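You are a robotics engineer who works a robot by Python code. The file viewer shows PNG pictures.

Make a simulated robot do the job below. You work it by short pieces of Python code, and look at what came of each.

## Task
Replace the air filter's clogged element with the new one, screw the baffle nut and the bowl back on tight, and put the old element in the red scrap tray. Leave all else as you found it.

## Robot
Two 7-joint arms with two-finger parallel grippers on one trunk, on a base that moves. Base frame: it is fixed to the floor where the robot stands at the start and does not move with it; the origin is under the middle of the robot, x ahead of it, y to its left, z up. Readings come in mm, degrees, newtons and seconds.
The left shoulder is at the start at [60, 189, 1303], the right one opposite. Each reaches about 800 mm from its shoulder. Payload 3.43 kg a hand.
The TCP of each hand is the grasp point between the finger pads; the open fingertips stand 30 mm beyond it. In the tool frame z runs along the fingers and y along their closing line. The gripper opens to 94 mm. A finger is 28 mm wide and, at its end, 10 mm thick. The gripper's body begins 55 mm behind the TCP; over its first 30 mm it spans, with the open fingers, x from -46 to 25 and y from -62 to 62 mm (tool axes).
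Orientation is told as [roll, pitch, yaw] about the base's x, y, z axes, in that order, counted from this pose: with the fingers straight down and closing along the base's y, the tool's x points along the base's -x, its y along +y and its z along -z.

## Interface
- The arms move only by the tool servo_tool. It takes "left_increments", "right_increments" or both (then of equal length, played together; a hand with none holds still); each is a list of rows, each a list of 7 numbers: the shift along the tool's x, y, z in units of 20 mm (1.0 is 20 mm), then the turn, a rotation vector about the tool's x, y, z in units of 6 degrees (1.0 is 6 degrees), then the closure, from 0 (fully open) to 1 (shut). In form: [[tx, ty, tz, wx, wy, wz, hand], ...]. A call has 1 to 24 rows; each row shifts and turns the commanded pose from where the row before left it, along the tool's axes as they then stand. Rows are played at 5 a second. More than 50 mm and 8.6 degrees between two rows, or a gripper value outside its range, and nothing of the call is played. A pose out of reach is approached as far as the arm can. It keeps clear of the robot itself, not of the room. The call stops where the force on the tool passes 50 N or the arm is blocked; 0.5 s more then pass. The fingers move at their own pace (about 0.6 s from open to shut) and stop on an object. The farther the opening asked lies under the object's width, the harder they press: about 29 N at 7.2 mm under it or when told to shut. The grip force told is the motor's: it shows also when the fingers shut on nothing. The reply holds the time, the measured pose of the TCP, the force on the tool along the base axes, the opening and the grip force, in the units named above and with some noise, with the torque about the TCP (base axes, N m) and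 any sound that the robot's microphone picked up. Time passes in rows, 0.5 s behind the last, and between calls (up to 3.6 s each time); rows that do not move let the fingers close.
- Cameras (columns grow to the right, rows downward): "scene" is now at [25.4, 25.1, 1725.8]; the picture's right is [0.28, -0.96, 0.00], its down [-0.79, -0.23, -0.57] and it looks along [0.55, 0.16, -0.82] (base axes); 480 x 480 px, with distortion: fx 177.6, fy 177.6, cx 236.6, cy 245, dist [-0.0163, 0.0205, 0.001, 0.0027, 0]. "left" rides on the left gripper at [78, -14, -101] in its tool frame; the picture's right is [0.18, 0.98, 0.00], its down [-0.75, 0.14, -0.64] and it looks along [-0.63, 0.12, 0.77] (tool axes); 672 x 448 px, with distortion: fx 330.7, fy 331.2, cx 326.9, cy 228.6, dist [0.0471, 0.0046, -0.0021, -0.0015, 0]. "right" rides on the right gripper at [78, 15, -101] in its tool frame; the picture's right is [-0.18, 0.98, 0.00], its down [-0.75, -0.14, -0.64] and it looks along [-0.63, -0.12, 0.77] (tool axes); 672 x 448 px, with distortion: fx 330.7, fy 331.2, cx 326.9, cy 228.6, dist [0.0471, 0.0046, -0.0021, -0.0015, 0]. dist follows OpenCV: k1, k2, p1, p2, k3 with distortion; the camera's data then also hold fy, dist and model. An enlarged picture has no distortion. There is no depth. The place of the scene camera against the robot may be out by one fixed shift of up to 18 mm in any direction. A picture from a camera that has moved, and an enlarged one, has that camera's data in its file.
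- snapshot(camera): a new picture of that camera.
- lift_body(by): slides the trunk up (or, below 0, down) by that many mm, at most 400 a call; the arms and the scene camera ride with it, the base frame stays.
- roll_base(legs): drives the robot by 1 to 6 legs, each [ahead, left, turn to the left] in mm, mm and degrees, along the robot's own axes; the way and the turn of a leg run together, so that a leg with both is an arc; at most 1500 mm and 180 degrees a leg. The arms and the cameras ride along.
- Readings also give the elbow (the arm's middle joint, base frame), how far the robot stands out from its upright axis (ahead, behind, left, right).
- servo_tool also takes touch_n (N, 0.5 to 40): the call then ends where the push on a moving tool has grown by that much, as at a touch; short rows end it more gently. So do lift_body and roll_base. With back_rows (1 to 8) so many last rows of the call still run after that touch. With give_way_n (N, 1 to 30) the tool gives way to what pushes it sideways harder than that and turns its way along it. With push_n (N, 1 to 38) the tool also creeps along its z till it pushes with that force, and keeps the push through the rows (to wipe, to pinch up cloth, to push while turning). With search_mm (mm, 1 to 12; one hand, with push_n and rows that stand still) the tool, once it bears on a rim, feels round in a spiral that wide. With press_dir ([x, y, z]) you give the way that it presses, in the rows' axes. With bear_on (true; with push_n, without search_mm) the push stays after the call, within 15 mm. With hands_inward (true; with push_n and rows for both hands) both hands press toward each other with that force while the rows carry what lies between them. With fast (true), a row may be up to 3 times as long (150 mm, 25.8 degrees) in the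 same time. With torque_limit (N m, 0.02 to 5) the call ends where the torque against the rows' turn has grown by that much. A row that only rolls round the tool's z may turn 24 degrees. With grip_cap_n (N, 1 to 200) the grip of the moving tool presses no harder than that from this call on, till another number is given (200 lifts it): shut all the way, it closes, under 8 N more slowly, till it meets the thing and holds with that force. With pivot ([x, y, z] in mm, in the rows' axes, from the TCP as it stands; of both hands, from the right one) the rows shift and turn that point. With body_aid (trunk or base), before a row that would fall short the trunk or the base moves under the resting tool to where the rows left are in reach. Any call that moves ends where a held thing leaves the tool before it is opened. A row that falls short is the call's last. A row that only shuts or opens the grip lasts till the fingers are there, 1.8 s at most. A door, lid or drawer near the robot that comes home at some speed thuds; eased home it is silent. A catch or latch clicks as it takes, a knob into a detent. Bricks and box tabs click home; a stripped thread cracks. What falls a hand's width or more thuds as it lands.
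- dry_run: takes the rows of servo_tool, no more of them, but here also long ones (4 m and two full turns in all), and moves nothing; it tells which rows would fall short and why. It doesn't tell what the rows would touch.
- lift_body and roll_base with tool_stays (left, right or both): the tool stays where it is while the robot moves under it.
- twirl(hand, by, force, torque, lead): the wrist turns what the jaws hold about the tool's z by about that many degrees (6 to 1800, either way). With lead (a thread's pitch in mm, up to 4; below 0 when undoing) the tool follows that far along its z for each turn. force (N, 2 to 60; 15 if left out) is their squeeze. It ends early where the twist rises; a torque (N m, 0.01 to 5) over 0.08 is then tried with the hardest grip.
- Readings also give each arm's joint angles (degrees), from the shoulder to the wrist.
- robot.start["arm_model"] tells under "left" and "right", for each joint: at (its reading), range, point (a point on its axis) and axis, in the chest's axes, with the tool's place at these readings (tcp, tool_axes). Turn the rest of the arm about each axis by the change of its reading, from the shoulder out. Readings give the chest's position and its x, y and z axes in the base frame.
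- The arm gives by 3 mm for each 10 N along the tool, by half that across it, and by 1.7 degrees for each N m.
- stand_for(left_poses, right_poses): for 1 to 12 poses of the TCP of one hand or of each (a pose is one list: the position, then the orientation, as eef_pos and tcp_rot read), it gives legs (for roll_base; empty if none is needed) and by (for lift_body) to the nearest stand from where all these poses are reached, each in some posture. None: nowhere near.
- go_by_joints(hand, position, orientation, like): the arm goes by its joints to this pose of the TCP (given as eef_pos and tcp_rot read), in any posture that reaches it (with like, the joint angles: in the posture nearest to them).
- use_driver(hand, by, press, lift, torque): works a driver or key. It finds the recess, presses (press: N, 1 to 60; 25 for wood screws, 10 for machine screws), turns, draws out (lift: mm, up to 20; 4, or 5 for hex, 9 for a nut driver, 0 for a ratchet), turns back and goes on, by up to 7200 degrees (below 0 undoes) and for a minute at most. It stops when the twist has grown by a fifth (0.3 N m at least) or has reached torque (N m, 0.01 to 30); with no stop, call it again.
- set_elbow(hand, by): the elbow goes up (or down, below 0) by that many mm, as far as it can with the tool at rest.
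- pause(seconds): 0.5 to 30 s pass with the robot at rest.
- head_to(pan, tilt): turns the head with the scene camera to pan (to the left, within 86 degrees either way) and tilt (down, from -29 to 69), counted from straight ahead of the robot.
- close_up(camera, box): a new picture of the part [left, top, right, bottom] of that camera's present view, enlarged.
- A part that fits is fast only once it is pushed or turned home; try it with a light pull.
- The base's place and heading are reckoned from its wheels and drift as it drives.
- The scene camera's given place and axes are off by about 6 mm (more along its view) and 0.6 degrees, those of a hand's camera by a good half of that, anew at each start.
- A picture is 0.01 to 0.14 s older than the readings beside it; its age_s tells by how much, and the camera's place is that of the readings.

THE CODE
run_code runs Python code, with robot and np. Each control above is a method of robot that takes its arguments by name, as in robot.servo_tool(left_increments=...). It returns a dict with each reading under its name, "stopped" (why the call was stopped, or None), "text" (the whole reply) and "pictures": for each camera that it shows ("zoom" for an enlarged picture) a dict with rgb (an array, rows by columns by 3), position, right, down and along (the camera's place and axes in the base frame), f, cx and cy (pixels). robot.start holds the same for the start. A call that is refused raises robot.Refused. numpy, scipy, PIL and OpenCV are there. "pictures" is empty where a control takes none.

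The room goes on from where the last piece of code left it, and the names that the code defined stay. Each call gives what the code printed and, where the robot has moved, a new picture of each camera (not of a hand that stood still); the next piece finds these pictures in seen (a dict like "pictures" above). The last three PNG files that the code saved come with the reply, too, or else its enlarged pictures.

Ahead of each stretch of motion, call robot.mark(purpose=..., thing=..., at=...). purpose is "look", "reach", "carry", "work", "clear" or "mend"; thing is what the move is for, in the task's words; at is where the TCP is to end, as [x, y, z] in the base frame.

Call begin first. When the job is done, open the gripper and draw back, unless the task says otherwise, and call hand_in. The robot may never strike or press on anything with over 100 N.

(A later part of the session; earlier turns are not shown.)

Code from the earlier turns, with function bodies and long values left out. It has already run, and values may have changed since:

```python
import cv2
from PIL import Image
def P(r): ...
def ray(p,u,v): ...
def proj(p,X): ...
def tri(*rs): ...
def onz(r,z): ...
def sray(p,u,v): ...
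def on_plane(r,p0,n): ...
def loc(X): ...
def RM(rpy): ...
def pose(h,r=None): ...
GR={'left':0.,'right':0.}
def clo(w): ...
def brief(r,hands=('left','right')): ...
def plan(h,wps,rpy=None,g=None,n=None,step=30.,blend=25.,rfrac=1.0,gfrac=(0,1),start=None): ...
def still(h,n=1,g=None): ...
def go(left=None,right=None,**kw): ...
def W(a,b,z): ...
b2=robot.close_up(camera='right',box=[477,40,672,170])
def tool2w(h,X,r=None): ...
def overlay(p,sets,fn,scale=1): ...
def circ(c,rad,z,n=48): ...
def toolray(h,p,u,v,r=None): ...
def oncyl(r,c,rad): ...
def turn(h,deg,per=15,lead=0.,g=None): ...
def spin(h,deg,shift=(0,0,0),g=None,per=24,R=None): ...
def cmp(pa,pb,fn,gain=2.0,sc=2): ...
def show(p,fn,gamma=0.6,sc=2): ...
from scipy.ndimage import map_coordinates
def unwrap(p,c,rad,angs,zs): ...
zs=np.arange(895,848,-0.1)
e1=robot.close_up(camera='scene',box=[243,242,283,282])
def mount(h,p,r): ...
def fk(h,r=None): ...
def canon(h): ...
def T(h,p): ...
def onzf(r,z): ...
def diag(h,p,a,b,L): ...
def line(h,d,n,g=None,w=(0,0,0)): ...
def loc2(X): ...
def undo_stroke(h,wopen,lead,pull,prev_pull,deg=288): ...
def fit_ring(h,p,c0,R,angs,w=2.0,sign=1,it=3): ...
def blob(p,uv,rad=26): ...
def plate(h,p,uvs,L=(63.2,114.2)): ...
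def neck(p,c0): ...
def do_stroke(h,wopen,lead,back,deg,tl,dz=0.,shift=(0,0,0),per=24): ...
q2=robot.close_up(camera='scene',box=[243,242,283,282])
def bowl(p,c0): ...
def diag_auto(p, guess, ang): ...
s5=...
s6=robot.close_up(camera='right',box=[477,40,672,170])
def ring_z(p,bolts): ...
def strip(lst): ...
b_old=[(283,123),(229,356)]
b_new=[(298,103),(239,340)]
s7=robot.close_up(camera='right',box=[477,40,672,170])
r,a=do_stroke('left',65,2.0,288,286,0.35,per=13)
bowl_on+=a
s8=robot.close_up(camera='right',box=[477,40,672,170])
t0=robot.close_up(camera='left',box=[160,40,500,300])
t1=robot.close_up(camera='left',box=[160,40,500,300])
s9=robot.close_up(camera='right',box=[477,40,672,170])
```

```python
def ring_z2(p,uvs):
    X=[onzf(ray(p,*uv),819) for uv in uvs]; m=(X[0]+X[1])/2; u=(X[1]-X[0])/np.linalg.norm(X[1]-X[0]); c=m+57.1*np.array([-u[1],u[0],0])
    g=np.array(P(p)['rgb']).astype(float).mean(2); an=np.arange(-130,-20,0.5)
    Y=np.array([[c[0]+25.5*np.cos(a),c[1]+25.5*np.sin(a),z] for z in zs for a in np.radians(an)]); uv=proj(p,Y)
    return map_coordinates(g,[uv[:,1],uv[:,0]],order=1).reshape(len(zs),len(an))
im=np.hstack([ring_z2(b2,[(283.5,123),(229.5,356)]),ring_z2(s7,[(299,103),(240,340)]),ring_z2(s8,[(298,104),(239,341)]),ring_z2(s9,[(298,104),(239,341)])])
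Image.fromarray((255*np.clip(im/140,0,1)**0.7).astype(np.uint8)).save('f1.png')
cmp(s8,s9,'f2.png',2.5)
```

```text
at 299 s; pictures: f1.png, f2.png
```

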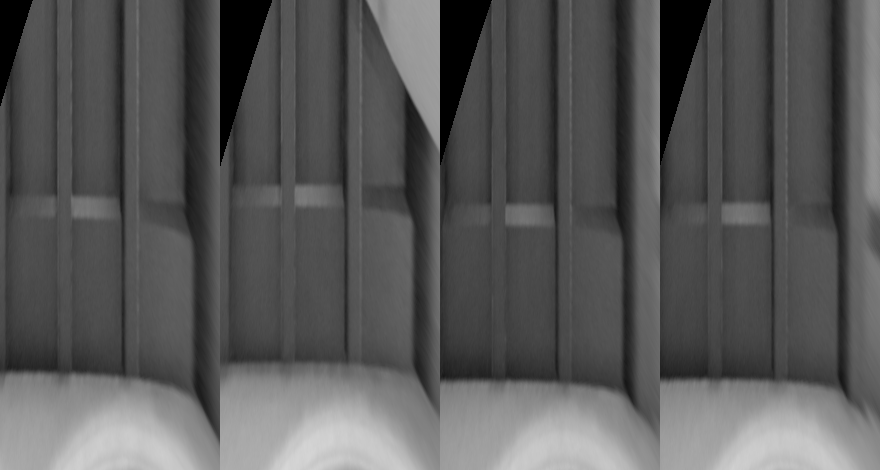

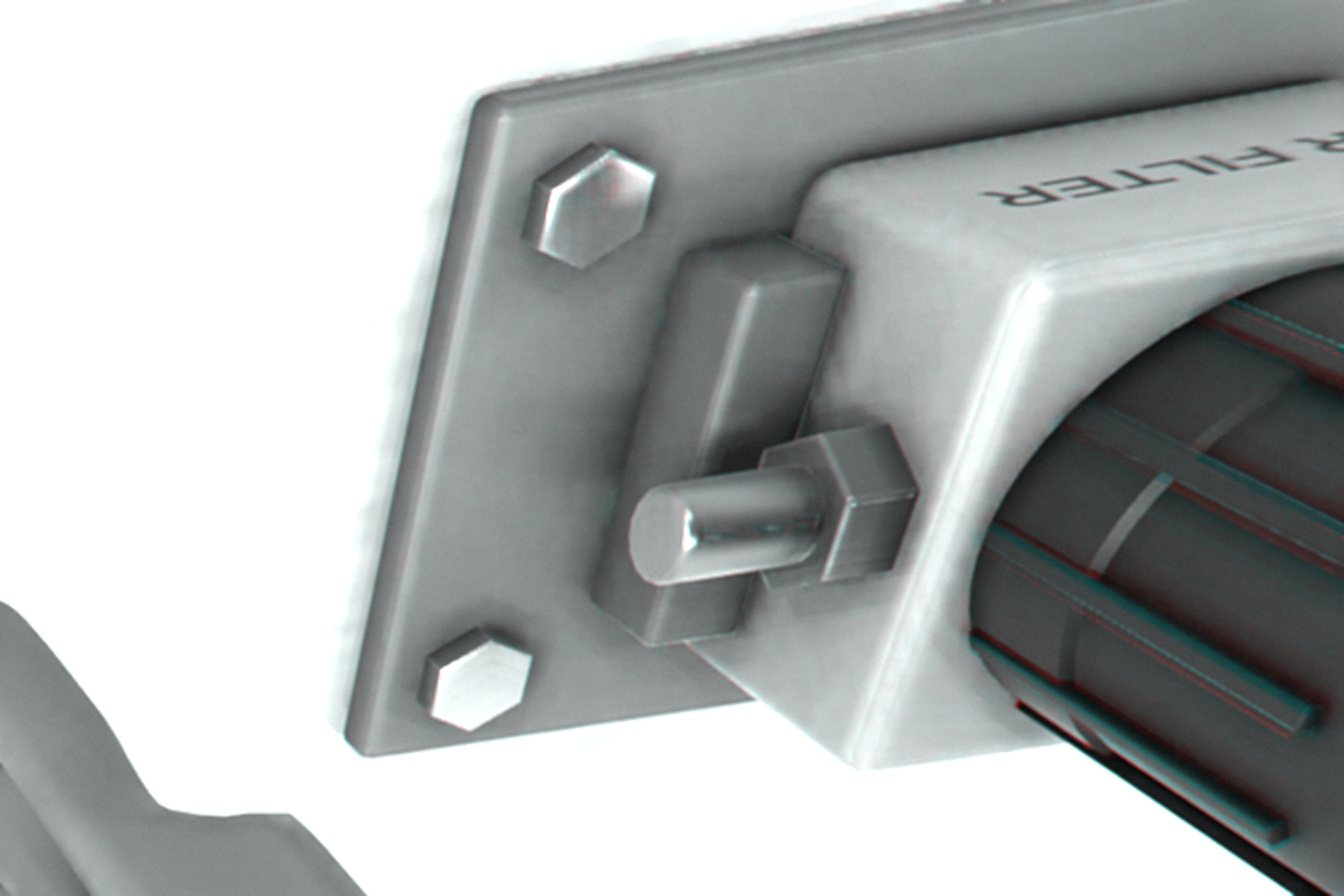

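```python
END=W(-70,170,1050)
robot.mark(purpose='clear',thing='bowl',at=list(END))
p,R=pose('left')
g=clo(76); first=still('left',2,g); GR['left']=g
rows=plan('left',[p+[0,0,125],END],[0,0,-15],g=0.,gfrac=(0,0.5),n=12,blend=30)
r=go(first+rows)
u1=robot.close_up(camera='scene',box=[235,225,295,285])
u2=robot.close_up(camera='scene',box=[225,225,365,325])
u3=robot.close_up(camera='right',box=[220,170,380,300])
def shift(a,b,box):
    x0,y0,x1,y1=box; A_=cv2.cvtColor(np.array(P(a)['rgb']),cv2.COLOR_RGB2GRAY).astype(np.float32);B_=cv2.cvtColor(np.array(P(b)['rgb']),cv2.COLOR_RGB2GRAY).astype(np.float32)
    M=np.array([[1,0,x0],[0,1,y0+3]],np.float32); cc,M=cv2.findTransformECC(A_[y0:y1,x0:x1].copy(),B_,M,cv2.MOTION_TRANSLATION,(3,200,1e-6),None,3); return (M[:,2]-[x0,y0]).round(2),round(cc,3)
print('nut top',shift(e1,q2,(226,158,266,194)),'bolts',[shift(e1,q2,(u-22,v-22,u+22,v+22)) for u,v in [(62,333),(100,208),(363,278),(334,410)]])
```

```text
t 302.4 stopped: None
left [480.2, 284.8, 1049.2] [-0.1, 0.0, -16.8] F [-0.4, -0.4, -0.6] T [0.0, 0.04, 0.02] open 94.0 0.1 J [0.8, 10.0, 33.0, 102.0, 0.2, 35.0, -40.0]
  >> ["left joints allow a turn about the tool's z of: [130.0, -210.0]"]
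nut top (array([-0.88,  3.55]), 0.999) bolts [(array([-0.31,  2.7 ]), 0.997), (array([-0.37,  2.95]), 0.996), (array([-1.12,  2.84]), 0.995), (array([-0.91,  2.54]), 0.995)]
at 302 s; pictures: scene, left, 252_zoom.png, 253_zoom.png, 254_zoom.png
```

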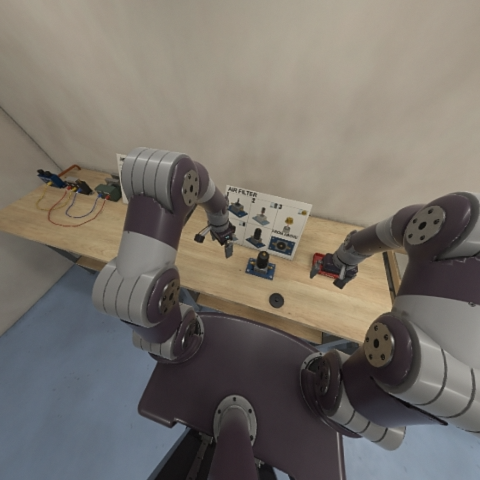

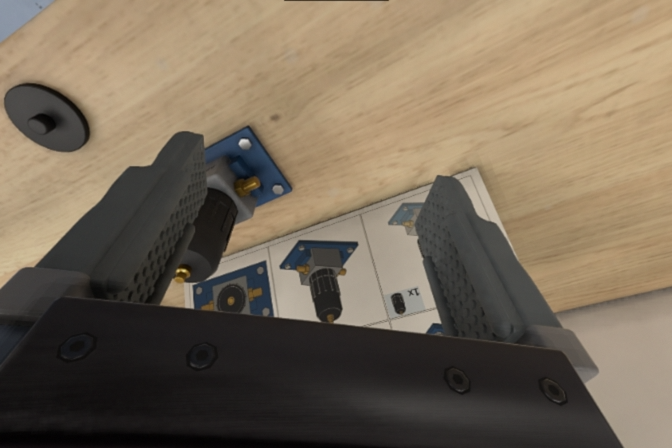

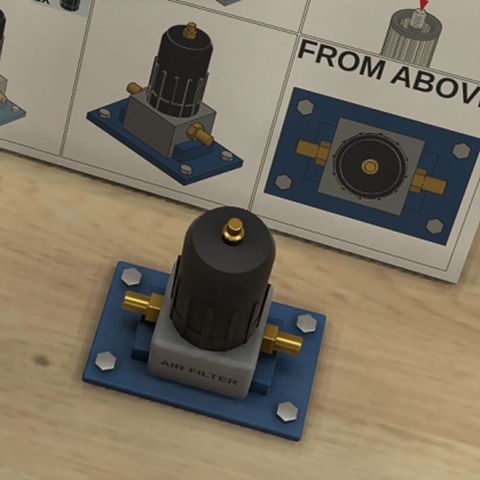

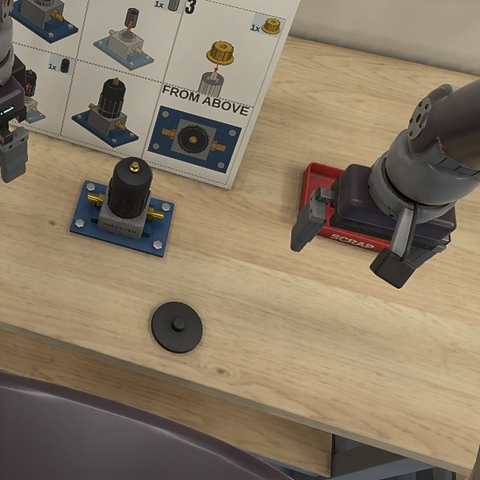

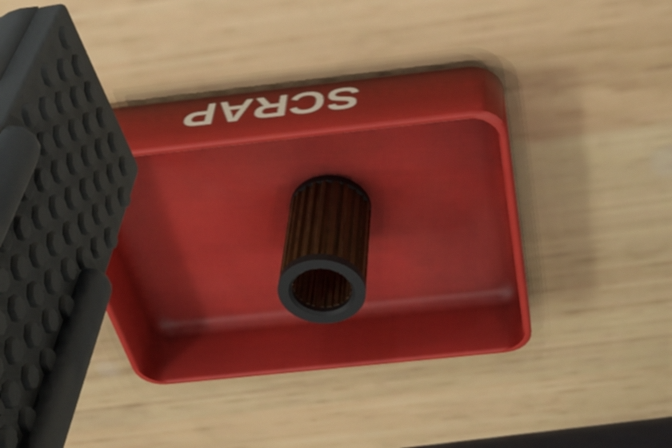

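Request:
hand_in()

```text
Handed in.
```

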